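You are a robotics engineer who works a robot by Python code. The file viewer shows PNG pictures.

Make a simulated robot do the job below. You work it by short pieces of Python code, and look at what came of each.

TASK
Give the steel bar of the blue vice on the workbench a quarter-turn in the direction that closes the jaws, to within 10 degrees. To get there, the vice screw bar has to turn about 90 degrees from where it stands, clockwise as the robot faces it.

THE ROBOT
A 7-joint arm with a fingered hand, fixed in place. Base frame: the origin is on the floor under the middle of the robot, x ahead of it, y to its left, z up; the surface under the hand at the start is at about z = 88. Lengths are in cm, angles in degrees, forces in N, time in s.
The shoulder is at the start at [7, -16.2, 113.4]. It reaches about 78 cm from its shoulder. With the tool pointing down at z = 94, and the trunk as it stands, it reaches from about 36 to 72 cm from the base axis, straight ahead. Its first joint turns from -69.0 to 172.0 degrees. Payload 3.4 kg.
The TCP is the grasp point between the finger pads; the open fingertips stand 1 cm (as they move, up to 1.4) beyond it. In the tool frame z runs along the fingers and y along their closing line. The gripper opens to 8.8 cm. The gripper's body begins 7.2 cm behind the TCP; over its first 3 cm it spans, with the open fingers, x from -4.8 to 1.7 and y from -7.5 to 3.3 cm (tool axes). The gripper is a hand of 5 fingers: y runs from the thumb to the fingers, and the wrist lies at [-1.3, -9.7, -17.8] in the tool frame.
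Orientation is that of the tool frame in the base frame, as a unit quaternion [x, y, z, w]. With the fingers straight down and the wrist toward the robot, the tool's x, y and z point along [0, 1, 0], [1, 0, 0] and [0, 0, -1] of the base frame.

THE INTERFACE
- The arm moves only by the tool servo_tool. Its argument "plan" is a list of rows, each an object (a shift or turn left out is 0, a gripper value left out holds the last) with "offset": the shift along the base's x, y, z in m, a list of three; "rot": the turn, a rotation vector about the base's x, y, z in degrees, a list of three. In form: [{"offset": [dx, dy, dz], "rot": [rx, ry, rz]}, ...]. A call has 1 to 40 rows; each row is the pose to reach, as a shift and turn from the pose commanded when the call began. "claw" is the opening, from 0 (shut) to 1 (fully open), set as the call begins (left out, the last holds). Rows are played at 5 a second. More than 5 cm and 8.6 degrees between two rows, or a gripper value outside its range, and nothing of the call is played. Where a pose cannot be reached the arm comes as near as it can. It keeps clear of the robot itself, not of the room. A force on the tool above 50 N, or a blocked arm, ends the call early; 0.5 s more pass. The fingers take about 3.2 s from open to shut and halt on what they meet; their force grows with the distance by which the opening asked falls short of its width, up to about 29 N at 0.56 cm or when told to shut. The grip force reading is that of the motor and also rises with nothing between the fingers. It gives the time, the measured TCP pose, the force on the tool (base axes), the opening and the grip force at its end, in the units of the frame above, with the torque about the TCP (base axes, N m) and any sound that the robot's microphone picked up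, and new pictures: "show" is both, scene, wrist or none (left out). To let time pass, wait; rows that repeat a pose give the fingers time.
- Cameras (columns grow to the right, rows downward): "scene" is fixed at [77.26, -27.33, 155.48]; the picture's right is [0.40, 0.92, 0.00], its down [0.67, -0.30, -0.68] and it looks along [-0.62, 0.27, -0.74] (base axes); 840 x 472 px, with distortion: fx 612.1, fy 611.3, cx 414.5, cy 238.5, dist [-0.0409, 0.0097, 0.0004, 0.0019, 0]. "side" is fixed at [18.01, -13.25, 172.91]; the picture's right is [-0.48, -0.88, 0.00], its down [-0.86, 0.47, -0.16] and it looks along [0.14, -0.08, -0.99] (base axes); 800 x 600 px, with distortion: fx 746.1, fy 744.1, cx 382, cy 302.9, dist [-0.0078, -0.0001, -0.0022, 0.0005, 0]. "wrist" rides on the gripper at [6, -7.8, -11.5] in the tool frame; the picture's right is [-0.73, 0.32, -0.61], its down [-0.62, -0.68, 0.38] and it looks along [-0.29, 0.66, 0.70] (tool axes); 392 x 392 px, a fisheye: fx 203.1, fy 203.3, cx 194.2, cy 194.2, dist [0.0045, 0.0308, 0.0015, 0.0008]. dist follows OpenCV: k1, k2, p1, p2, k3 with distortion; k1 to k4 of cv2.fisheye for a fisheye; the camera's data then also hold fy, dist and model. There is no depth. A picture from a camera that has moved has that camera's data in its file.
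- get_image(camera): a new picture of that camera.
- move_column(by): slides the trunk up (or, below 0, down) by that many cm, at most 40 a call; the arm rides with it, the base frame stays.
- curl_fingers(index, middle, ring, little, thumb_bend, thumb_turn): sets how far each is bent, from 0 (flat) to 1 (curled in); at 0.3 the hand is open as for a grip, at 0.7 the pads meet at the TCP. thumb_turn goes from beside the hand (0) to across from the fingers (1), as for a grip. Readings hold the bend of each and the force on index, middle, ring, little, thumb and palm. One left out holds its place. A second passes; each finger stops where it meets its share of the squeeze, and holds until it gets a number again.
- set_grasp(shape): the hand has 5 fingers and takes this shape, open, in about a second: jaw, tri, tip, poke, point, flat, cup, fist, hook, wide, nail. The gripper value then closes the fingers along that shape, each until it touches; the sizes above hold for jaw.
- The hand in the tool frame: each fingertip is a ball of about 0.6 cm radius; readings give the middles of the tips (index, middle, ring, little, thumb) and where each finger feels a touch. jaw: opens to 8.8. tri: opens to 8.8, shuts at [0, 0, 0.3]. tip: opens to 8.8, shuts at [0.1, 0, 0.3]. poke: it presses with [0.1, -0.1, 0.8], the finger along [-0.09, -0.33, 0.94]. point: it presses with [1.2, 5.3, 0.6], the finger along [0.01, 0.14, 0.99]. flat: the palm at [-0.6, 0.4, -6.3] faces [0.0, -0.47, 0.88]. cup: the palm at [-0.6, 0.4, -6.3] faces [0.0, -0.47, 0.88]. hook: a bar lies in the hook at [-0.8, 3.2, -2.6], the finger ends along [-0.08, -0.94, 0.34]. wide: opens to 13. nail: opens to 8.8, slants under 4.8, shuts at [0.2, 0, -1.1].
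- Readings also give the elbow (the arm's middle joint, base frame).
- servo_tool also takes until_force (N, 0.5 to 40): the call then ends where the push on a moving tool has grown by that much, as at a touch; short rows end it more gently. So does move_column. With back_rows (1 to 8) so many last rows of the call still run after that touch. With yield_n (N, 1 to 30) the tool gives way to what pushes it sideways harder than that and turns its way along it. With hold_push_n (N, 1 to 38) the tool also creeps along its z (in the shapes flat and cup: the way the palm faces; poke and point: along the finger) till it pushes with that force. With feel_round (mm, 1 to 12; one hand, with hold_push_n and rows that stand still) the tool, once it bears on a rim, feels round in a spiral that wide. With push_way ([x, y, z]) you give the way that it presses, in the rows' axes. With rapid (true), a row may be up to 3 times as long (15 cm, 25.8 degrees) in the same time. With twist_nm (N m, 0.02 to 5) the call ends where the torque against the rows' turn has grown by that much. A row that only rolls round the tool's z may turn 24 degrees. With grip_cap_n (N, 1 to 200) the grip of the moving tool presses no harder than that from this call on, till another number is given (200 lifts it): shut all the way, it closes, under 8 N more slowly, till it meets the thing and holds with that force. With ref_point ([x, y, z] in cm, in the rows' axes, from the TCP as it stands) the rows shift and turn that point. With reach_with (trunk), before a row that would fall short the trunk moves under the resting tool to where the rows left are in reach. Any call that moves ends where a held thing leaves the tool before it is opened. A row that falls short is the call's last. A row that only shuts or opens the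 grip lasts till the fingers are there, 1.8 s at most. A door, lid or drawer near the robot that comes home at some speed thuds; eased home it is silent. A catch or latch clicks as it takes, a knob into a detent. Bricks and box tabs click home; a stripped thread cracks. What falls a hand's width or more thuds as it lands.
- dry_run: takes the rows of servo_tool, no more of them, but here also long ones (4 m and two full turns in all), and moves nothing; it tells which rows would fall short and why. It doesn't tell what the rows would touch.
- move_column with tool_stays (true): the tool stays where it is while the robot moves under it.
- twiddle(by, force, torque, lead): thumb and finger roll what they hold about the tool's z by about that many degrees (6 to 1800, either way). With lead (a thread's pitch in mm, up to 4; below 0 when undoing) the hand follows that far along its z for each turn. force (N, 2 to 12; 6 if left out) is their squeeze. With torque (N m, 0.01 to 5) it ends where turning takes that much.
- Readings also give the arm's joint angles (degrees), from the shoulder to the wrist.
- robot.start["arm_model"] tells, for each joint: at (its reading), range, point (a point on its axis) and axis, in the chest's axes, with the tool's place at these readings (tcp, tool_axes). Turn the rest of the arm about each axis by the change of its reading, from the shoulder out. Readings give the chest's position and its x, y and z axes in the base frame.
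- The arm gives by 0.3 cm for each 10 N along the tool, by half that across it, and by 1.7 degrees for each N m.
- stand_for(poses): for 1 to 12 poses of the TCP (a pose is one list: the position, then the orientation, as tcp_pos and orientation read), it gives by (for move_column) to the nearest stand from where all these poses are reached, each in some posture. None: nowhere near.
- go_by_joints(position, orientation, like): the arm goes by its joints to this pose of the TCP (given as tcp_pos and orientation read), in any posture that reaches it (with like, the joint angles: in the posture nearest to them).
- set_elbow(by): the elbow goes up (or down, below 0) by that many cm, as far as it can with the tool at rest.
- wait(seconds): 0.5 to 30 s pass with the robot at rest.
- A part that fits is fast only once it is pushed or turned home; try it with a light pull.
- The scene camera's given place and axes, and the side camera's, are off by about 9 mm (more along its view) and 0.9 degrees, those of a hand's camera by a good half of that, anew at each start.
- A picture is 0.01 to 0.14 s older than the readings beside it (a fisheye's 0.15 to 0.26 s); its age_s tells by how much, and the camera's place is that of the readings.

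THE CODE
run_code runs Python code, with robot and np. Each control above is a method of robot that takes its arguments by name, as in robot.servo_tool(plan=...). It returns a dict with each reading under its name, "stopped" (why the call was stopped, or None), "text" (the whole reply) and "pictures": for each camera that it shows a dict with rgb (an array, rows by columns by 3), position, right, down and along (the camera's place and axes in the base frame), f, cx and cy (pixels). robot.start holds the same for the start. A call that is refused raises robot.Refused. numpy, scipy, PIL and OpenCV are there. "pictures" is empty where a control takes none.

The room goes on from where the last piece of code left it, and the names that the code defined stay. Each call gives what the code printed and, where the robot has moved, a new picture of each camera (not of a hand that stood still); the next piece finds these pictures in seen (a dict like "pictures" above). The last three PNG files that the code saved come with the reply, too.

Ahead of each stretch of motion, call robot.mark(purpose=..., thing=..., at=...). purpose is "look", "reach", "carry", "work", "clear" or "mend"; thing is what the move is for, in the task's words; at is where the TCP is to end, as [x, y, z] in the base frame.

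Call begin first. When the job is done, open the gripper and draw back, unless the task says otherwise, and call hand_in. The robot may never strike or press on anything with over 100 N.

Request:
begin()

```text
The code runs in /workdir/runs/start0.
clock: 0.0
tcp_pos: [40.41, -36.95, 111.29]
orientation: [0.707, 0.707, 0.001, -0.001]
force: [-0.8, -0.1, 0.0]
ft_torque: [0.04, -0.02, 0.02]
opening: 8.8
grip_force: 0.1
shape: jaw
bend: [0.3, 0.3, 0.3, 0.3, 0.3, 0.97]
finger forces: [0.0, 0.0, 0.0, 0.0, 0.0, 0.1]
fingertips: [[0.47, 4.87, 0.15], [-0.93, 4.92, 0.33], [-2.37, 4.92, 0.0], [-3.62, 4.75, -1.57], [-0.01, -5.04, 0.03]]
joint angles: [18.3, 98.1, 9.1, 114.5, -86.9, 78.0, -154.0]
elbow: [8.24, -46.63, 118.87]
trunk travel left (down, up): [-62.0, 32.0]
chest position: [-0.05, -0.3, 113.39]
chest axes: [[1.0, 0.0, 0.0], [0.0, 1.0, 0.0024], [0.0, -0.0024, 1.0]]
at 0 s; pictures: scene, wrist, side
```

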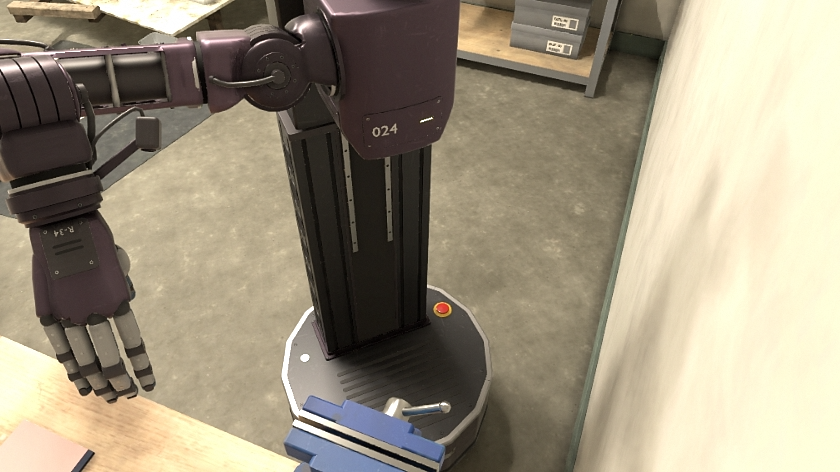

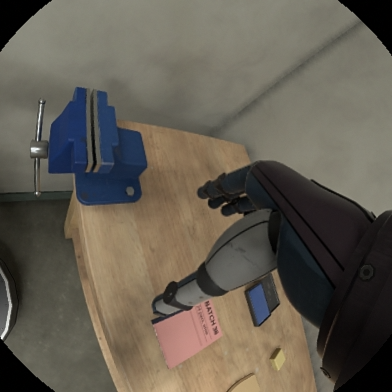

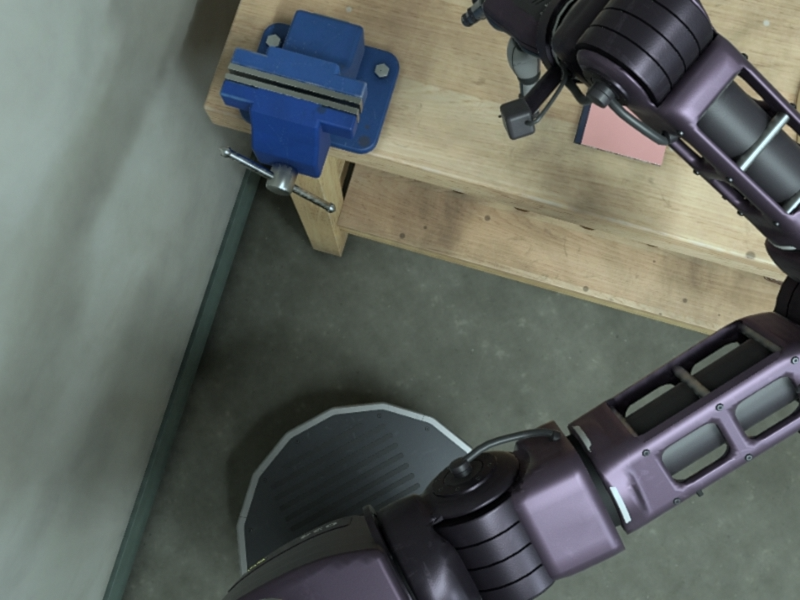

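```python
import cv2
from PIL import Image
print(robot.start.keys())
P=robot.start['pictures']
for k,v in P.items():
    print(k,{a:b for a,b in v.items() if a!='rgb'})
def crop(p,box,s,name):
    x0,y0,x1,y1=box
    im=Image.fromarray(p['rgb']).crop(box).resize(((x1-x0)*s,(y1-y0)*s),Image.BICUBIC)
    im.save(name)
crop(P['side'],(200,110,360,230),6,'a.png')
crop(P['scene'],(270,372,470,472),5,'b.png')
crop(P['wrist'],(10,70,160,220),6,'c.png')
print(robot.start['arm_model'])
```

```text
dict_keys(['stopped', 'text', 'clock', 'tcp_pos', 'orientation', 'force', 'ft_torque', 'opening', 'grip_force', 'shape', 'bend', 'finger forces', 'fingertips', 'joint angles', 'elbow', 'trunk travel left (down, up)', 'chest position', 'chest axes', 'pictures', 'arm_model'])
scene {'position': array([ 77.26, -27.33, 155.48]), 'right': array([0.4031, 0.9151, 0.    ]), 'down': array([ 0.6732, -0.2966, -0.6774]), 'along': array([-0.6199,  0.2731, -0.7356]), 'f': 612.1, 'cx': 414.5, 'cy': 238.5, 'fy': 611.3, 'dist': array([-0.0409,  0.0097,  0.0004,  0.0019,  0.    ]), 'model': 'radial', 'age_s': 0.111}
wrist {'position': array([ 32.57, -31.14, 122.91]), 'right': array([ 0.3249, -0.7266,  0.6055]), 'down': array([-0.6802, -0.6243, -0.3842]), 'along': array([ 0.6571, -0.287 , -0.697 ]), 'f': 203.1, 'cx': 194.2, 'cy': 194.2, 'fy': 203.3, 'dist': array([0.0045, 0.0308, 0.0015, 0.0008]), 'model': 'fisheye', 'age_s': 0.186}
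side {'position': array([ 18.01, -13.25, 172.91]), 'right': array([-0.4815, -0.8765,  0.    ]), 'down': array([-0.8647,  0.475 , -0.163 ]), 'along': array([ 0.1429, -0.0785, -0.9866]), 'f': 746.1, 'cx': 382.0, 'cy': 302.9, 'fy': 744.1, 'dist': array([-0.0078, -0.0001, -0.0022,  0.0005,  0.    ]), 'model': 'radial', 'age_s': 0.085}
{'at': [18.29, 98.12, 9.14, 114.47, -86.92, 78.0, -153.99], 'range': [[-66.0, 170.0], [-23.0, 147.0], [-147.0, 147.0], [2.0, 144.0], [-164.0, 164.0], [-81.0, 81.0], [-172.0, 172.0]], 'point': [[7.0, -9.24, 0.02], [7.0, -15.89, 0.04], [6.59, -25.06, 1.3], [8.16, -46.4, 5.56], [16.0, -45.34, 9.48], [30.68, -37.68, 15.89], [33.99, -37.69, 11.5]], 'axis': [[0.0, -1.0, 0.0024], [-0.9495, -0.0008, -0.3139], [-0.0443, -0.9897, 0.1365], [-0.4576, 0.1415, 0.8778], [0.8267, 0.4314, 0.3613], [-0.3516, 0.8973, -0.2668], [0.6016, -0.0017, -0.7988]], 'slides': [False, False, False, False, False, False, False], 'tcp': [40.36, -36.46, -1.9], 'tool_axes': [[-0.0014, 1.0, -0.0033], [1.0, 0.0014, -0.0003], [-0.0003, -0.0033, -1.0]]}
at 0 s; pictures: a.png, b.png, c.png
```

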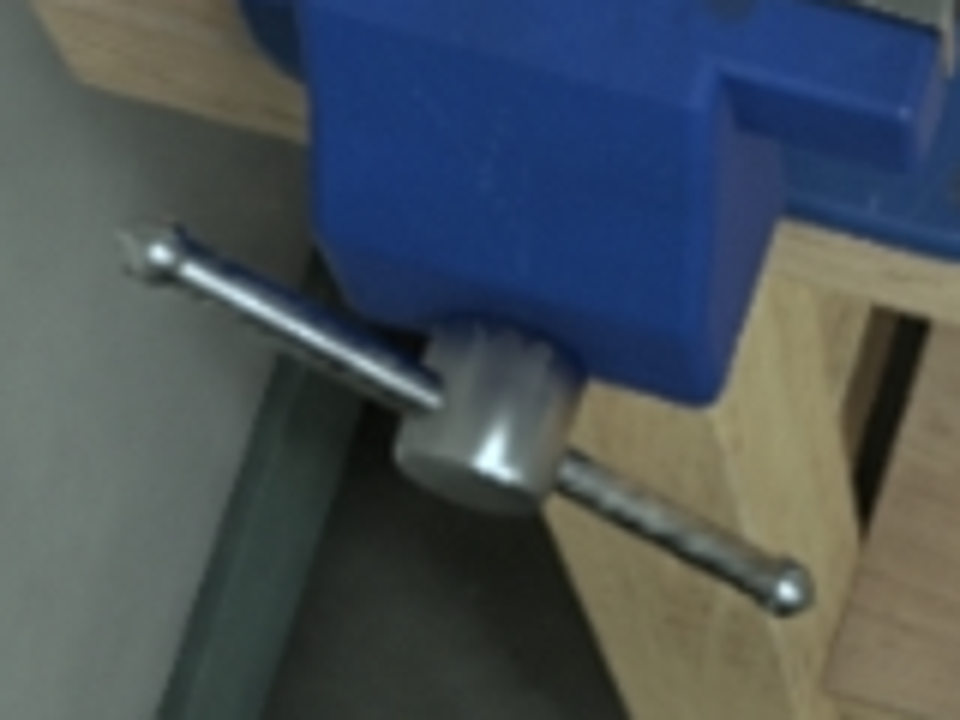

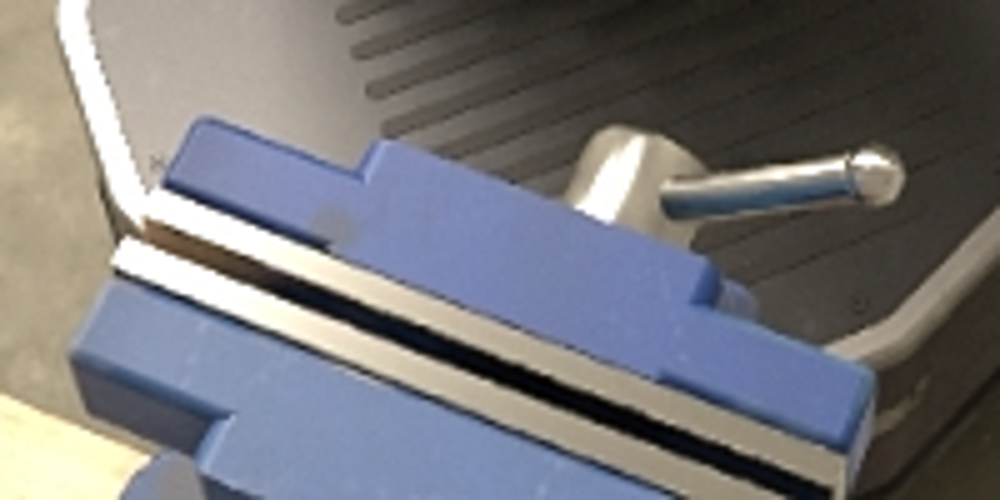

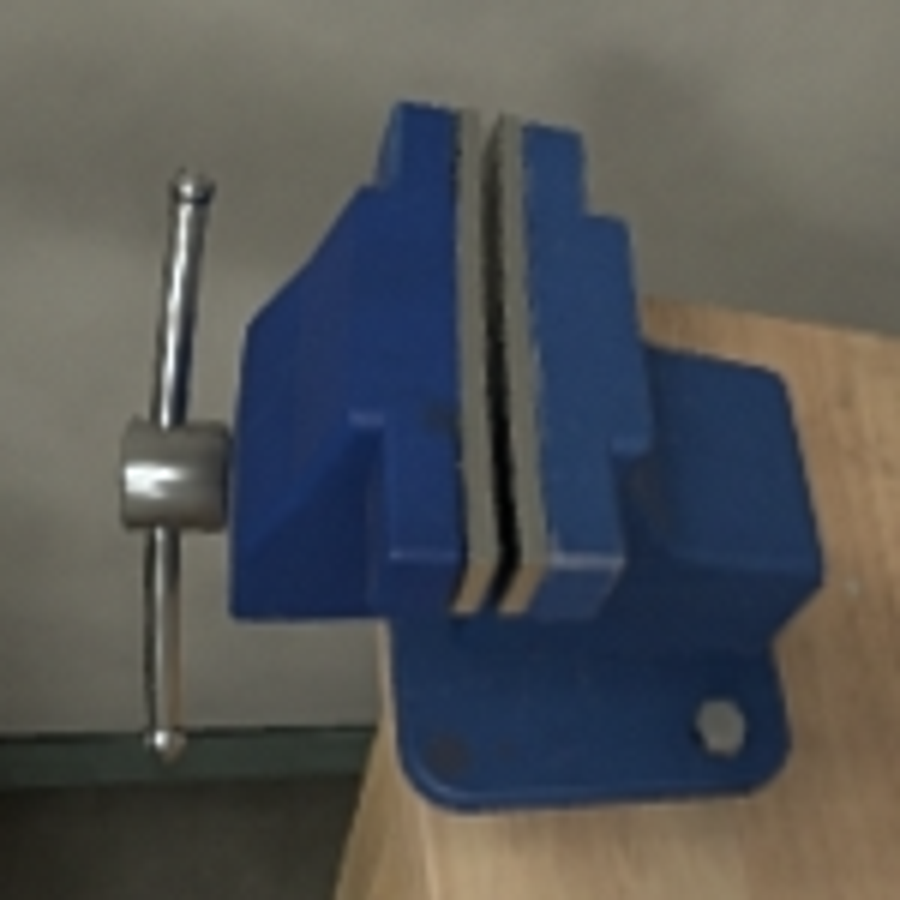

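```python
from scipy.spatial.transform import Rotation as Rot
np.set_printoptions(precision=3,suppress=True)
def KK(p): return np.array([[p['f'],0,p['cx']],[0,p['fy'],p['cy']],[0,0,1.]])
def RR(p): return np.array([p['right'],p['down'],p['along']]).T
def ray(p,uv):
    uv=np.array(uv,float).reshape(1,1,2)
    if p['model']=='fisheye': n=cv2.fisheye.undistortPoints(uv,KK(p),np.array(p['dist'],float)).ravel()
    else: n=cv2.undistortPoints(uv,KK(p),np.array(p['dist'],float)).ravel()
    d=RR(p)@np.array([n[0],n[1],1]); return np.array(p['position']),d/np.linalg.norm(d)
def proj(p,X):
    X=np.atleast_2d(np.array(X,float)); c=(X-p['position'])@RR(p)
    if p['model']=='fisheye':
        r=np.hypot(c[:,0],c[:,1]); th=np.arctan2(r,c[:,2]); k=p['dist']
        td=th*(1+k[0]*th**2+k[1]*th**4+k[2]*th**6+k[3]*th**8)
        return np.c_[p['cx']+p['f']*td*c[:,0]/r,p['cy']+p['fy']*td*c[:,1]/r]
    return cv2.projectPoints(c,np.zeros(3),np.zeros(3),KK(p),np.array(p['dist'],float))[0].reshape(-1,2)
def tri(obs):
    A=np.zeros((3,3));b=np.zeros(3);rs=[]
    for p,uv in obs:
        o,d=ray(p,uv);M=np.eye(3)-np.outer(d,d);A+=M;b+=M@o;rs.append((o,M))
    X=np.linalg.solve(A,b)
    return X,np.array([np.linalg.norm(M@(X-o)) for o,M in rs])
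sd=lambda x,y:(P['side'],(200+x/6-.5,110+y/6-.5))
sc=lambda x,y:(P['scene'],(270+x/5-.5,372+y/5-.5))
wr=lambda x,y:(P['wrist'],(10+x/6-.5,70+y/6-.5))
obs={'ballL':[sd(152,254),sc(876,176),wr(191,188)],
'ballR':[sd(786,587),wr(165,742)],
'hub':[sd(482,425),wr(168,474)],
'jawFR':[sd(905,115),sc(200,120),wr(392,555)],
'step':[sd(722,68),sc(362,180),wr(385,420)],
}
for k,o in obs.items(): print(k,*tri(o))
print(tri([obs['ballL'][0],obs['ballL'][2]]))
print(tri([obs['ballL'][0],obs['ballL'][1]]))
crop(P['side'],(190,0,420,230),4,'a.png')
crop(P['wrist'],(0,0,392,392),3,'c.png')
```

```text
ballL [ 50.886 -12.178  97.445] [0.431 0.373 0.748]
ballR [ 42.393 -20.119  89.104] [0.512 0.512]
hub [ 46.526 -16.199  93.431] [0.534 0.534]
jawFR [ 45.654 -24.699  99.954] [0.508 0.291 0.726]
step [ 48.064 -22.223  99.86 ] [0.519 0.265 0.736]
(array([ 50.3  , -12.336,  98.383]), array([0.494, 0.494]))
(array([ 51.212, -12.47 ,  97.484]), array([0.003, 0.003]))
at 0 s; pictures: a.png, c.png
```

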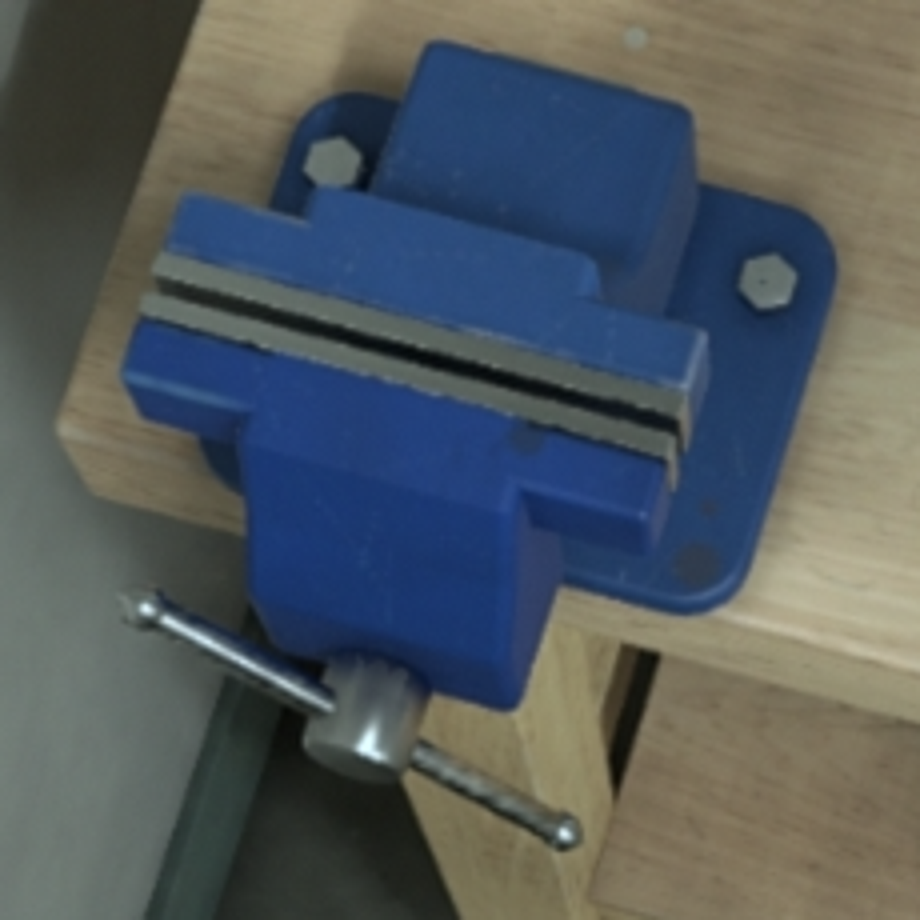

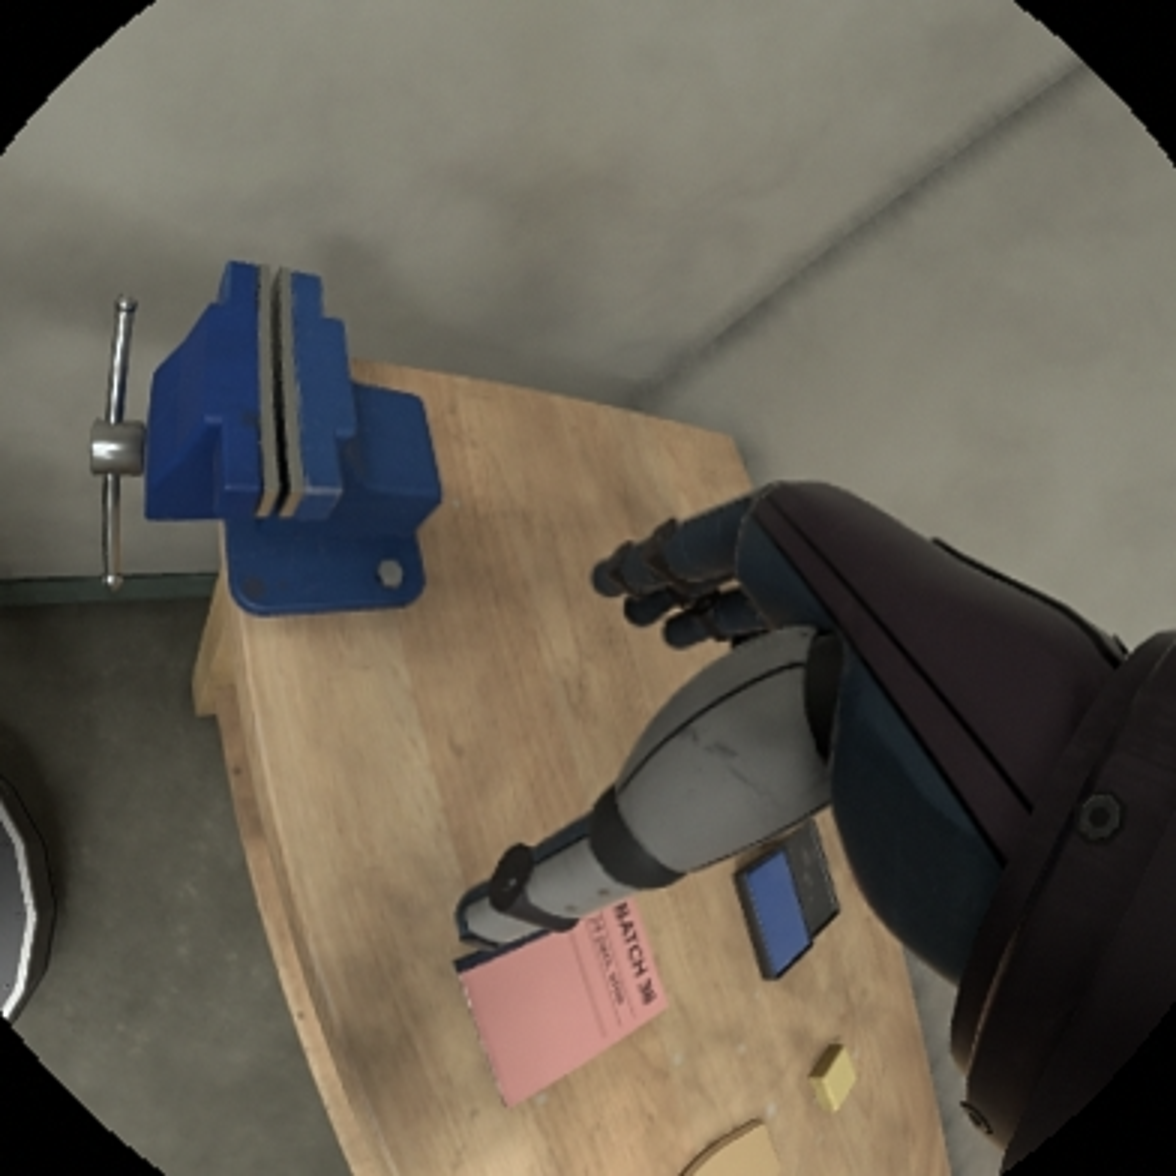

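```python
S=robot.start
def T_of(r): return np.array(r['tcp_pos'],float),Rot.from_quat(r['orientation'])
p0,R0=T_of(S)
tips=p0+R0.apply(np.array(S['fingertips']))
def over(p,box,s,name,pts=None,lines=None):
    x0,y0,x1,y1=box
    im=np.array(Image.fromarray(p['rgb']).crop(box).resize(((x1-x0)*s,(y1-y0)*s),Image.BICUBIC))
    f=lambda X:((proj(p,X)+.5-[x0,y0])*s).astype(int)
    if pts is not None:
        for u in f(pts): cv2.circle(im,tuple(map(int,u)),4,(255,0,0),-1)
    for L in lines or []:
        cv2.polylines(im,[f(L).reshape(-1,1,2).astype(np.int32)],False,(0,255,0),1)
    Image.fromarray(im).save(name)
over(P['scene'],(20,280,180,420),6,'a.png',tips)
over(P['side'],(440,0,600,150),6,'b.png',np.vstack([tips,P['wrist']['position']]))
over(P['wrist'],(135,160,295,340),6,'c.png',tips)
for k in P: print(k,proj(P[k],tips))
```

```text
scene [[156.86  374.464]
 [140.408 382.043]
 [121.03  386.251]
 [ 97.524 380.19 ]
 [136.048 288.491]]
wrist [[204.105 185.329]
 [213.797 195.505]
 [226.778 203.765]
 [247.672 207.337]
 [163.591 293.443]]
side [[463.025  28.507]
 [476.073  22.181]
 [490.492  13.067]
 [506.445  -1.506]
 [524.343 117.383]]
at 0 s; pictures: a.png, b.png, c.png
```

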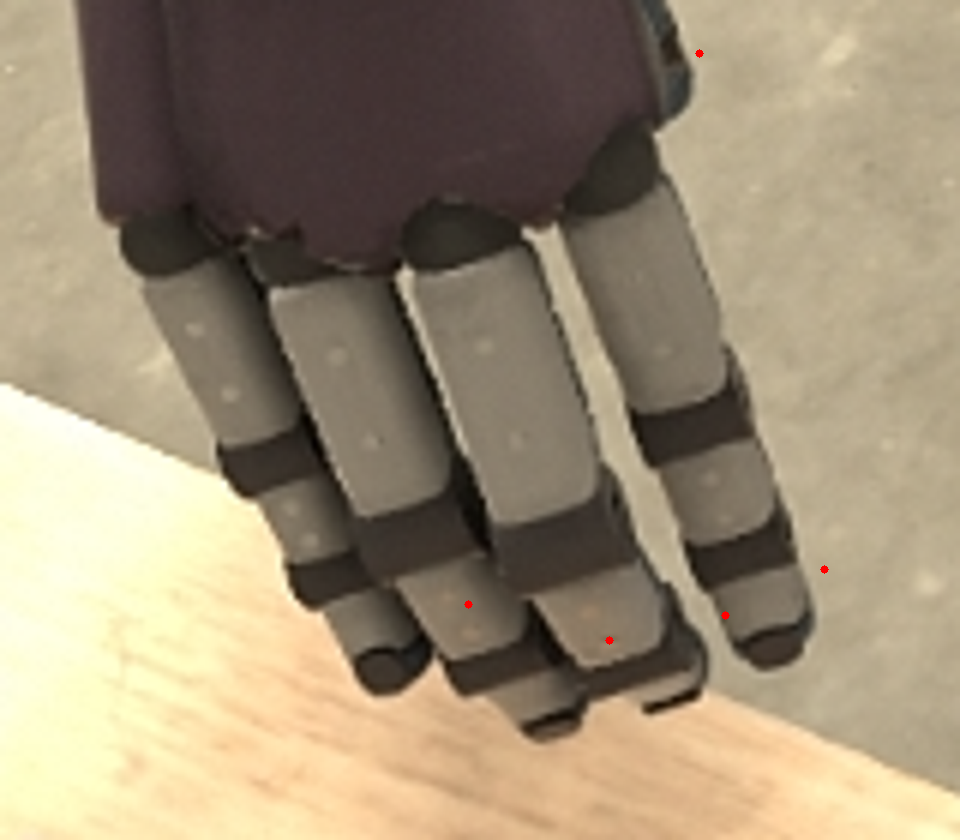

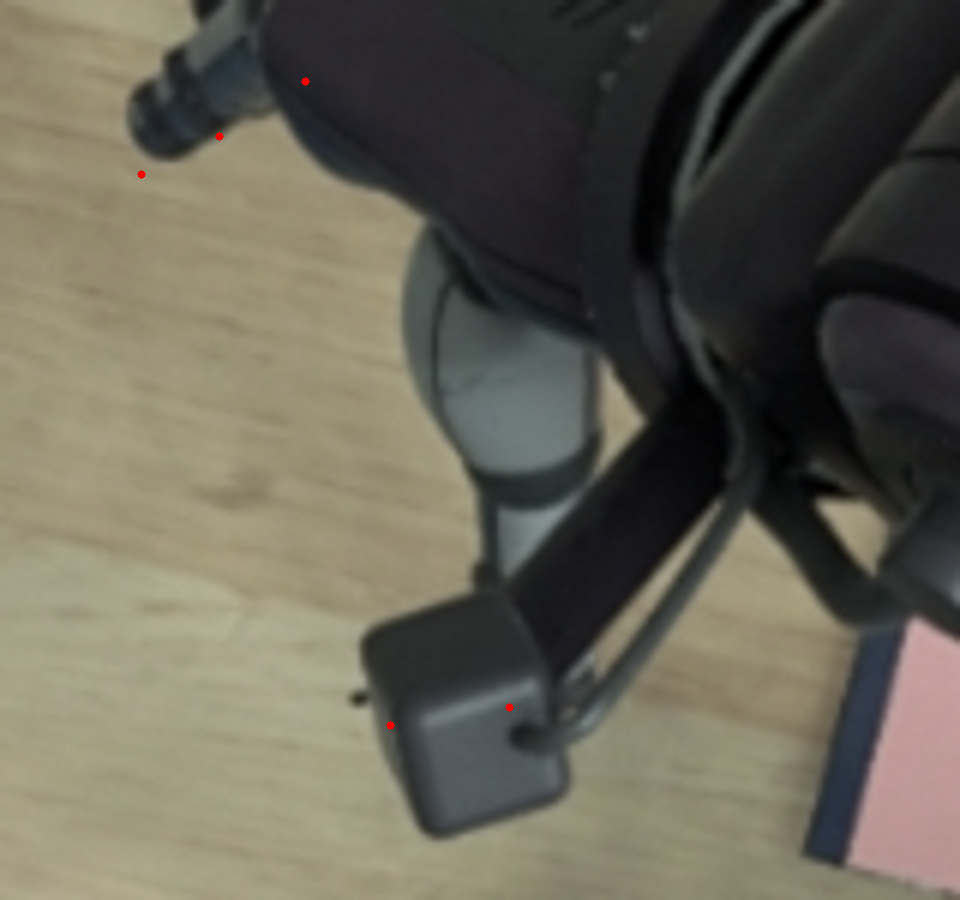

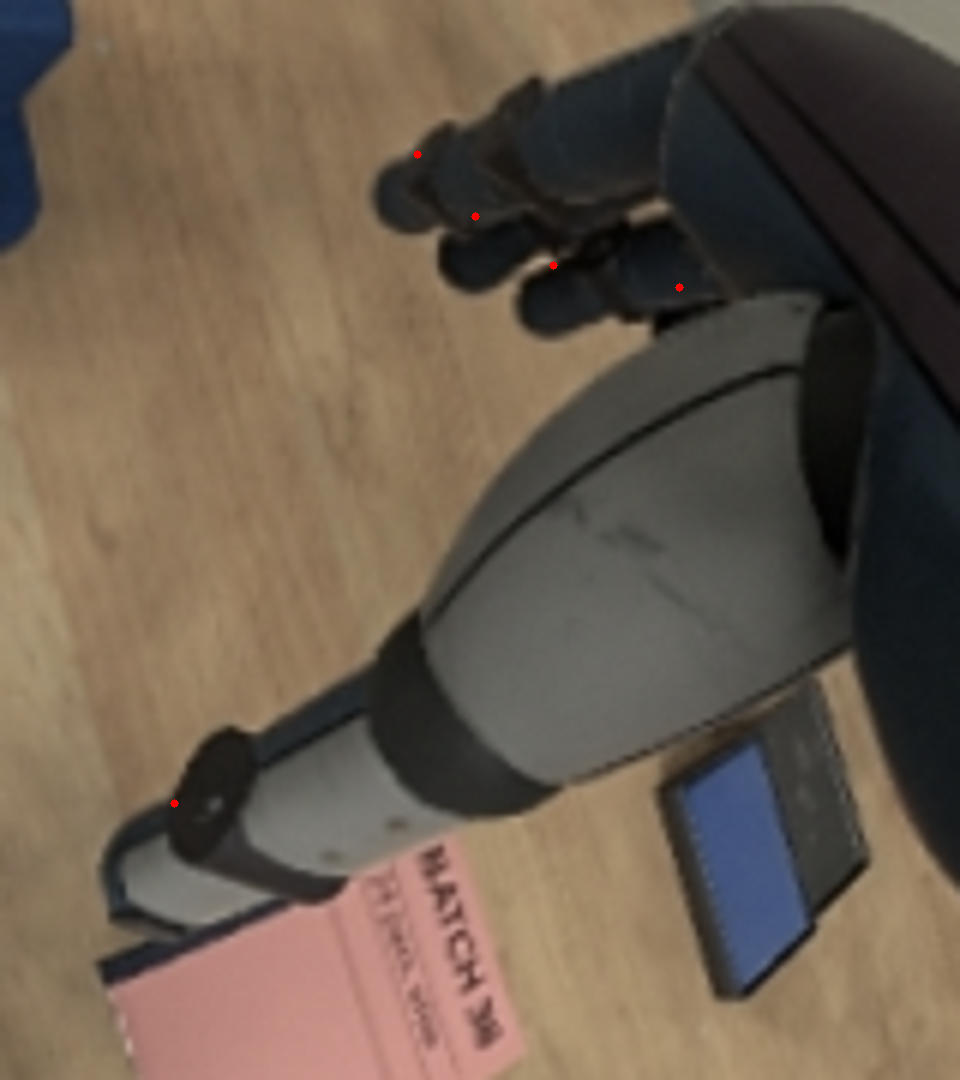

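```python
from scipy.optimize import least_squares
def mk(cam,p,x0,y0,s): return lambda x,y:(cam,p,(x0+x/s-.5,y0+y/s-.5))
sd=mk('side',P['side'],200,110,6); sd4=mk('side',P['side'],190,0,4); sdf=mk('side',P['side'],440,0,6); sd1=mk('side',P['side'],0,0,1)
sc=mk('scene',P['scene'],270,372,5); scf=mk('scene',P['scene'],20,280,6); sc1=mk('scene',P['scene'],0,0,1)
wr=mk('wrist',P['wrist'],10,70,6); wrf=mk('wrist',P['wrist'],135,160,6); wr3=mk('wrist',P['wrist'],0,0,3)
OBS={'ballL':[sd(152,254),sc(876,176),wr(191,188)],
'ballR':[sd(786,587),wr(165,742)],
'm_ro':[sd4(668,457),wr(468,557),sc(158,188)],
'm_ri':[sd4(675,437),wr(498,560),sc(143,217)],
'f_ri':[sd4(682,415),wr(521,562),sc(125,237)],
'f_ro':[sd4(688,393),wr(549,560),sc(112,266)],
'm_lo':[sd4(140,315),wr(458,110),sc(845,457)],
'm_li':[sd4(146,293),wr(480,112)],
'f_li':[sd4(153,274),wr(500,114)],
'f_lo':[sd4(160,252),wr(522,117)],
'jawFR':[sd(905,115),sc(200,120),wr(392,555)],
'step':[sd(722,68),sc(362,180),wr(385,420)],
'bolt':[sd4(768,282),wr(720,726)],
'spot':[sd4(635,38),wr(852,586)],
'book1':[sdf(806,853),wrf(98,963),sc1(94.5,452)],
'book2':[sd1(662,165),wr3(510,1105)],
'faceBR':[sd(712,405),wr(232,615)],
}
ANCH=[(tips[0],scf(770,625),1.5),(tips[1],scf(665,672),1.5),(tips[2],scf(545,700),1.5),(tips[3],scf(388,655),1.5),(tips[4],scf(652,85),3),
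(tips[0],sdf(162,115),1.5),(tips[0],wrf(408,198),1),(tips[1],wrf(472,260),1),(tips[2],wrf(550,305),1),(tips[4],wrf(160,872),2)]
CAMS=['scene','side','wrist']
def corr(cam,p,c):
    d=c[CAMS.index(cam)]; R=RR(p); q=dict(p)
    q['position']=np.array(p['position'])+R@d[:3]
    R2=R@Rot.from_rotvec(np.radians(d[3:])).as_matrix()
    q['right'],q['down'],q['along']=R2.T; return q
def BA():
    names=list(OBS); X0=np.array([tri([(p,uv) for c,p,uv in OBS[n]])[0] for n in names])
    def res(x):
        c=x[:18].reshape(3,6); X=dict(zip(names,x[18:].reshape(-1,3))); r=[]
        for n in names:
            for cam,p,uv in OBS[n]: r+=list((proj(corr(cam,p,c),X[n])[0]-uv)/0.6)
        for Y,(cam,p,uv),s in ANCH: r+=list((proj(corr(cam,p,c),Y)[0]-uv)/s)
        r+=list((c/np.array([[.5,.5,.8,.55,.55,.55]]*2+[[.3,.3,.4,.35,.35,.35]])).ravel())
        z=np.array([X[n][2] for n in names if n[:2] in('m_','f_')]); r+=list((z-z.mean())/0.05)
        return np.array(r)
    s=least_squares(res,np.r_[np.zeros(18),X0.ravel()],loss='soft_l1')
    print('cost',s.cost,len(s.fun),np.abs(s.fun).max())
    return s.x[:18].reshape(3,6),dict(zip(names,s.x[18:].reshape(-1,3)))
C,X=BA(); print(C)
for n in X: print(n,X[n])
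def frame():
    L=sum(X[a]-X[b] for a,b in[('m_lo','m_ro'),('m_li','m_ri'),('f_li','f_ri'),('f_lo','f_ro')]); L[2]=0; L/=np.linalg.norm(L)
    U=np.array([0,0,1.]); A=np.cross(L,U); H=(X['ballL']+X['ballR'])/2
    d=X['ballL']-X['ballR']
    print('axis',A,np.degrees(np.arctan2(A[1],A[0])),'hub',H,'len',np.linalg.norm(d),'ang',np.degrees(np.arctan2(d@U,-d@L)),'off',d@A)
    return H,A,L,U
H,A,L,U=frame()
for n in X: print(n,np.array([A,L,U])@(X[n]-H))
def onz(cam,p,uv,z):
    o,d=ray(corr(cam,p,C),uv); return o+d*(z-o[2])/d[2]
for uv in[(128,598),(200,370),(258,190)]:
    Y=onz('side',P['side'],uv,0); print('wall foot',Y,np.array([A,L,U])@(Y-H))
for uv in[(204,106),(600,205),(236,10)]:
    Y=onz('side',P['side'],uv,88); print('bench',Y,np.array([A,L,U])@(Y-H))
```

```text
cost 11.409162731902466 132 2.0837110248303383
[[-0.099 -0.353  1.213  0.372  0.215 -0.631]
 [ 0.024  0.1    0.53  -0.366 -0.43   0.209]
 [ 0.071 -0.625  0.176 -0.01   0.122 -0.086]]
ballL [ 50.507 -11.855  98.182]
ballR [ 43.013 -19.405  87.439]
m_ro [ 46.485 -25.376 100.714]
m_ri [ 46.916 -25.82  100.691]
f_ri [ 47.257 -26.241 100.724]
f_ro [ 47.726 -26.645 100.725]
m_lo [ 56.452 -15.448 100.694]
m_li [ 56.898 -15.851 100.705]
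f_li [ 57.281 -16.242 100.71 ]
f_lo [ 57.734 -16.673 100.712]
jawFR [ 45.386 -24.158 100.652]
step [ 47.749 -21.718 100.556]
bolt [ 53.908 -32.284  90.38 ]
spot [ 63.734 -33.062  88.298]
book1 [ 35.845 -48.086  88.58 ]
book2 [ 28.611 -56.113  87.576]
faceBR [ 45.586 -19.561  91.694]
axis [ 0.706 -0.708  0.   ] -45.080514637661736 hub [ 46.76 -15.63  92.81] len 15.118287147796574 ang 134.71910833452597 off -0.05435604989978499
ballL [-0.027  5.319  5.371]
ballR [ 0.027 -5.319 -5.371]
m_ro [ 6.707 -7.077  7.904]
m_ri [ 7.326 -7.085  7.88 ]
f_ri [ 7.865 -7.141  7.914]
f_ro [ 8.482 -7.094  7.914]
m_lo [6.715 6.992 7.884]
m_li [7.315 7.022 7.895]
f_li [7.863 7.018 7.9  ]
f_lo [8.487 7.034 7.901]
jawFR [ 5.069 -6.994  7.842]
step [ 5.01  -3.599  7.746]
bolt [16.841 -6.698 -2.431]
spot [24.329 -0.29  -4.512]
book1 [ 15.275 -30.646  -4.23 ]
book2 [ 15.851 -41.437  -5.235]
faceBR [ 1.955 -3.607 -1.117]
wall foot [11.705 56.096  0.   ] [-75.541  25.825 -92.81 ]
wall foot [49.194 19.184  0.   ] [-22.933  26.306 -92.81 ]
wall foot [ 81.086 -12.541   0.   ] [ 22.051  26.487 -92.81 ]
bench [ 61.303 -12.06   88.   ] [ 7.742 12.818 -4.81 ]
bench [ 27.84  -46.987  88.   ] [  8.844 -35.539  -4.81 ]
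bench [ 70.498 -21.089  88.   ] [20.628 12.955 -4.81 ]
at 0 s; pictures: none, as the robot has not moved
```

```python
AM=S['arm_model']; q0=np.array(AM['at']); RG=np.array(AM['range']); PT=np.array(AM['point']); AX=np.array(AM['axis']); AX/=np.linalg.norm(AX,axis=1)[:,None]
CH=np.array(S['chest position']); CA=np.array(S['chest axes']).T
def rod(a,t):
    K=np.array([[0,-a[2],a[1]],[a[2],0,-a[0]],[-a[1],a[0],0]]); return np.eye(3)+np.sin(t)*K+(1-np.cos(t))*K@K
def fk(q,dz=0):
    R=CA.copy(); t=CH+[0,0,dz]; pts=[];axs=[]
    for i in range(7):
        pts.append(R@PT[i]+t); axs.append(R@AX[i])
        Ri=rod(AX[i],np.radians(q[i]-q0[i])); t=t+R@(PT[i]-Ri@PT[i]); R=R@Ri
    return R@np.array(AM['tcp'])+t,R@np.array(AM['tool_axes']).T,np.array(pts),np.array(axs)
def ik(p,R,q,dz=0,it=40):
    q=np.array(q,float); mid=RG.mean(1); half=(RG[:,1]-RG[:,0])/2
    for k in range(it):
        pp,Rr,pts,axs=fk(q,dz)
        e=np.r_[(p-pp)/20,Rot.from_matrix(R@Rr.T).as_rotvec()]
        J=np.vstack([np.cross(axs,pp-pts).T/20,axs.T])
        Ji=J.T@np.linalg.inv(J@J.T+1e-3*np.eye(6))
        u=(q-mid)/half; g=-0.15*u**7*(k<it-5)
        dq=Ji@e+(np.eye(7)-Ji@J)@g
        dq*=min(1,0.3/max(1e-9,np.abs(dq).max()))
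        q=np.clip(q+np.degrees(dq),RG[:,0],RG[:,1])
    return q,np.linalg.norm(e)
def er(th): th=np.radians(th); return -L*np.cos(th)+U*np.sin(th)
def grasp(th,r,sgn,a,b):
    e=er(th); t=er(th-90)
    y=sgn*t; z=A; x=np.cross(y,z); R=np.array([x,y,z]).T
    R=rod(e,np.radians(a))@rod(-t,np.radians(b))@R
    return H+r*e,R
print(grasp(90,5,-1,20,30)[1].T, A,L)
def interp(pa,Ra,pb,Rb,n):
    rv=Rot.from_matrix(Rb@Ra.T).as_rotvec()
    return [(pa+(pb-pa)*s,Rot.from_rotvec(rv*s).as_matrix()@Ra) for s in np.linspace(0,1,n+1)[1:]]
import time; t0=time.time(); out=[]
for sgn in(-1,1):
  for a in(0,20,40):
    for b in(0,20,40):
      for dz in(0,12,24):
        pg,Rg=grasp(135,5,sgn,a,b); q=q0.copy()
        for p,R in interp(p0,R0.as_matrix(),pg,Rg,8): q,e=ik(p,R,q,dz,12)
        qs=[];es=[]
        for th in np.linspace(135,40,7):
            q,e=ik(*grasp(th,5,sgn,a,b),q,dz,20); qs.append(q);es.append(e)
        qs=np.array(qs); m=np.minimum(qs-RG[:,0],RG[:,1]-qs).min()
        print(sgn,a,b,dz,'err %.3f margin %.0f turn %.0f'%(max(es),m,np.degrees(Rot.from_matrix(Rg@R0.as_matrix().T).magnitude())),qs[0].round(),qs[-1].round())
print(time.time()-t0)
```

```text
[[-0.453  0.212 -0.866]
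 [ 0.424  0.906  0.   ]
 [ 0.784 -0.367 -0.5  ]] [ 0.706 -0.708  0.   ] [0.708 0.706 0.   ]
-1 0 0 0 err 1.481 margin 0 turn 120 [ -66.  147.   43.  132. -149.   81. -162.] [ -66.  147.   31.  144. -163.   81.  -38.]
-1 0 0 12 err 1.596 margin 0 turn 120 [ -66.  147.   33.  125. -163.   81. -148.] [ -66.  147.   29.  144. -163.   81.  -22.]
-1 0 0 24 err 2.388 margin 0 turn 120 [  75.    5. -147.   94. -164.   81. -152.] [  76.  -23. -147.   91. -112.   81.  -21.]
-1 0 20 0 err 1.313 margin 0 turn 104 [ -66.  147.   52.  123. -128.   81. -164.] [ -66.  147.   23.  144. -164.   81.  -34.]
-1 0 20 12 err 1.384 margin 0 turn 104 [ -66.  147.   40.  120. -142.   81. -147.] [ -66.  147.   22.  144. -164.   81.  -18.]
-1 0 20 24 err 2.645 margin 0 turn 104 [  81.    5. -146.   93. -147.   78. -149.] [  84.  -23. -147.  144. -160.   81.  -21.]
-1 0 40 0 err 1.396 margin 0 turn 89 [ -66.  147.   59.  112. -110.   81. -168.] [ -66.  147.   11.  144. -164.   81.  -28.]
-1 0 40 12 err 1.871 margin 0 turn 89 [ 104.   11. -138.  105. -118.   70. -155.] [  80.   38. -147.  144. -164.   81.  -59.]
-1 0 40 24 err 2.029 margin 0 turn 89 [  83.   10. -137.   88. -131.   69. -155.] [  78.   13. -147.  144. -164.   81.  -43.]
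-1 20 0 0 err 1.823 margin 0 turn 121 [ -60.  147.   40.  136. -154.   69. -172.] [ -66.  147.   27.  144. -164.   81.  -27.]
-1 20 0 12 err 1.944 margin 0 turn 121 [ -66.  147.   31.  129. -164.   76. -156.] [ -66.  147.   26.  144. -164.   81.  -11.]
-1 20 0 24 err 2.901 margin 0 turn 121 [  82.   15. -147.  106. -164.   72. -151.] [  83.  -23. -147.  131. -110.   81.   -5.]
-1 20 20 0 err 1.704 margin 0 turn 108 [ -56.  147.   45.  126. -125.   61. -172.] [ -66.  147.   18.  144. -164.   81.  -26.]
-1 20 20 12 err 1.763 margin 0 turn 108 [ -66.  147.   39.  122. -146.   64. -163.] [ -66.  147.   20.  144. -164.   81.  -11.]
-1 20 20 24 err 2.650 margin 0 turn 108 [  85.   19. -141.  103. -158.   61. -160.] [  71.    4. -147.  144. -164.   81.  -55.]
-1 20 40 0 err 1.689 margin 0 turn 96 [ -59.  147.   52.  112.  -98.   63. -172.] [ -66.  139.   12.  144. -164.   81.  -53.]
-1 20 40 12 err 1.685 margin 0 turn 96 [ -66.  147.   44.  110. -117.   55. -172.] [ -66.  147.   11.  144. -164.   81.  -14.]
-1 20 40 24 err 0.899 margin 0 turn 96 [  89.   17. -139.   94. -129.   49. -168.] [ -11.   21.  -11.   73. -164.  -53. -172.]
-1 40 0 0 err 2.203 margin 0 turn 124 [ -46.  144.   25.  133. -161.   32. -170.] [ -66.  147.   24.  144. -164.   81.  -15.]
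-1 40 0 12 err 2.344 margin 0 turn 124 [ -66.  138.   37.  126. -164.   43. -172.] [ -66.  147.   25.  144. -164.   81.    2.]
-1 40 0 24 err 1.621 margin 0 turn 124 [  74.   41. -128.  110. -164.   45. -172.] [   7.   -0.   -5.   26. -164.  -81. -172.]
-1 40 20 0 err 2.035 margin 0 turn 113 [ -39.  147.   18.  123. -123.   13. -172.] [ -66.  147.   13.  144. -164.   81.  -29.]
-1 40 20 12 err 2.105 margin 0 turn 113 [ -66.  147.   31.  118. -144.   32. -172.] [ -66.  147.   17.  144. -164.   81.   -9.]
-1 40 20 24 err 1.237 margin 0 turn 113 [  90.   28. -143.  103. -160.   34. -170.] [   9.   12.  -18.   28. -164.  -81. -172.]
-1 40 40 0 err 1.977 margin 0 turn 105 [ -66.  143.   65.  106.  -85.   64. -172.] [ -66.  147.    9.  144. -164.   81.  -40.]
-1 40 40 12 err 1.535 margin 0 turn 105 [ -66.  147.   41.  104.  -91.   37. -172.] [ -66.  110.   27.  113. -115.  -69. -172.]
-1 40 40 24 err 0.900 margin 0 turn 105 [ 100.   13. -147.   91.  -94.   17. -172.] [   1.   29.  -26.   56. -164.  -74. -172.]
1 0 0 0 err 2.414 margin 0 turn 120 [-66. 147.  21.  80. -69.  81.  83.] [-66. 147.  42. 118. -94.  81. 136.]
1 0 0 12 err 1.590 margin 0 turn 120 [  82.  -23. -147.   51.  -76.   81.   35.] [  98.   -7. -147.  103.  -97.   81.  134.]
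1 0 0 24 err 6.030 margin 0 turn 120 [  31.  -19.   33.    8. -156.  -81. -170.] [ 170.  -13.   15.    2. -122.  -81.  172.]
1 0 20 0 err 2.081 margin 0 turn 121 [-66. 147.  25.  82. -68.  81.  61.] [ -63.  147.   44.  130. -106.   81.  118.]
1 0 20 12 err 1.410 margin 0 turn 121 [  80.  -23. -147.   45.  -85.   81.   20.] [ 102.    5. -147.  118. -115.   81.  127.]
1 0 20 24 err 0.645 margin 0 turn 121 [  34.  -23.   52.   23. -156.  -77. -172.] [  -3.  -11.  -11.   96.  -59.  -77. -160.]
1 0 40 0 err 1.874 margin 0 turn 124 [-66. 147.  26.  78. -64.  81.  40.] [ -58.  147.   44.  137. -113.   81.   96.]
1 0 40 12 err 1.345 margin 0 turn 124 [  80.  -23. -147.   35.  -80.   81.    3.] [ 103.   23. -144.  128. -131.   80.  108.]
1 0 40 24 err 5.801 margin 0 turn 124 [  59.  -19. -147.   22. -101.   81.    4.] [ -66.  -23. -123.    2.  -97.   65. -172.]
1 20 0 0 err 2.041 margin 0 turn 104 [-66. 147.  30. 102. -85.  81.  77.] [ -66.  147.   36.  123. -103.   81.  155.]
1 20 0 12 err 1.274 margin 0 turn 104 [ 104.  -23. -147.  110.  -92.   81.   53.] [  95.  -20. -147.  108. -102.   81.  148.]
1 20 0 24 err 0.213 margin 0 turn 104 [  16.  -23.   24.   39. -155.  -80. -172.] [  -2.  -12.  -12.   74.  -95.  -69. -119.]
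1 20 20 0 err 1.708 margin 0 turn 103 [-66. 147.  34. 101. -83.  81.  50.] [ -66.  147.   37.  137. -119.   81.  136.]
1 20 20 12 err 1.047 margin 0 turn 103 [  97.  -23. -147.   81.  -82.   81.   25.] [  99.  -10. -147.  123. -123.   81.  141.]
1 20 20 24 err 3.009 margin 0 turn 103 [   2.    5.  -44.  144. -164.   81.  -55.] [  75.   -2. -147.   97. -136.   81.  131.]
1 20 40 0 err 1.541 margin 0 turn 105 [-66. 147.  34.  93. -76.  81.  27.] [ -60.  147.   34.  144. -134.   81.  105.]
1 20 40 12 err 1.028 margin 0 turn 105 [  98.  -23. -147.   72.  -72.   81.    5.] [ 100.   13. -147.  132. -146.   81.  117.]
1 20 40 24 err 0.922 margin 0 turn 105 [  63.  -21. -147.   33. -101.   81.   -4.] [  76.   16. -147.  108. -158.   81.  110.]
1 40 0 0 err 1.752 margin 0 turn 89 [ -66.  147.   35.  124. -108.   81.   66.] [ -66.  147.   32.  124. -110.   81.  172.]
1 40 0 12 err 2.034 margin 0 turn 89 [  82.   18. -123.  144. -162.   81.   14.] [  90.  -23. -147.  108. -105.   81.  157.]
1 40 0 24 err 0.607 margin 0 turn 89 [   1.  -23.   28.   80. -164.  -34. -172.] [  -3.   -4.  -17.   64. -111.  -67.  -99.]
1 40 20 0 err 1.345 margin 0 turn 86 [ -65.  147.   39.  118. -102.   81.   35.] [ -66.  147.   31.  140. -128.   81.  155.]
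1 40 20 12 err 1.200 margin 0 turn 86 [ 104.  -21. -147.  104. -100.   81.   29.] [  97.  -23. -147.  127. -122.   81.  153.]
1 40 20 24 err 1.339 margin 0 turn 86 [  80.  -16. -147.   80. -112.   81.   25.] [  73.  -13. -147.  102. -139.   81.  138.]
1 40 40 0 err 1.116 margin 0 turn 87 [-63. 147.  40. 107. -90.  81.  10.] [ -66.  147.   25.  144. -158.   81.  105.]
1 40 40 12 err 1.264 margin 0 turn 87 [ -66.  147.   35.  103. -100.   81.   21.] [ -66.  147.   19.  135. -164.   81.  117.]
1 40 40 24 err 0.724 margin 0 turn 87 [  79.  -14. -147.   68. -100.   81.    1.] [  71.   12. -147.  107. -164.   81.  108.]
6.035747289657593
at 0 s; pictures: none, as the robot has not moved
```

```python
MID=RG.mean(1); HALF=(RG[:,1]-RG[:,0])/2
def ik(p,R,q,dz=0,w=0.02):
    qi=np.clip(np.array(q,float),RG[:,0]+.01,RG[:,1]-.01)
    def f(q):
        pp,Rr,_,_=fk(q,dz); u=(q-MID)/HALF
        return np.r_[(pp-p)/20,Rot.from_matrix(Rr@R.T).as_rotvec(),w*np.radians(q-qi),0.015*u**5]
    def jac(q):
        pp,Rr,pts,axs=fk(q,dz); u=(q-MID)/HALF; k=np.pi/180
        return np.vstack([np.cross(axs,pp-pts).T/20*k,axs.T*k,w*k*np.eye(7),np.diag(0.075*u**4/HALF)])
    s=least_squares(f,qi,jac,bounds=(RG[:,0],RG[:,1]),max_nfev=30,x_scale=50)
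    return s.x,np.linalg.norm(s.fun[:6])
t0=time.time()
for sgn in(-1,1):
  for a in(0,20,40):
    for b in(0,20,40):
      for dz in(0,15,28):
        pg,Rg=grasp(135,5,sgn,a,b); q=q0.copy(); ea=0
        for i,(p,R) in enumerate(interp(p0+[0,0,dz],R0.as_matrix(),pg,Rg,8)): q,e=ik(p,R,q,dz); ea=max(ea,e)
        qs=[];es=[]
        for th in np.linspace(135,40,7):
            q,e=ik(*grasp(th,5,sgn,a,b),q,dz); qs.append(q);es.append(e)
        qs=np.array(qs); m=np.minimum(qs-RG[:,0],RG[:,1]-qs).min()
        if max(es)<0.03: print(sgn,a,b,dz,'err %.3f %.3f margin %.0f turn %.0f'%(ea,max(es),m,np.degrees(Rot.from_matrix(Rg@R0.as_matrix().T).magnitude())),qs[0].round(),qs[-1].round())
print(time.time()-t0)
```

```text
8.412128925323486
at 0 s; pictures: none, as the robot has not moved
```

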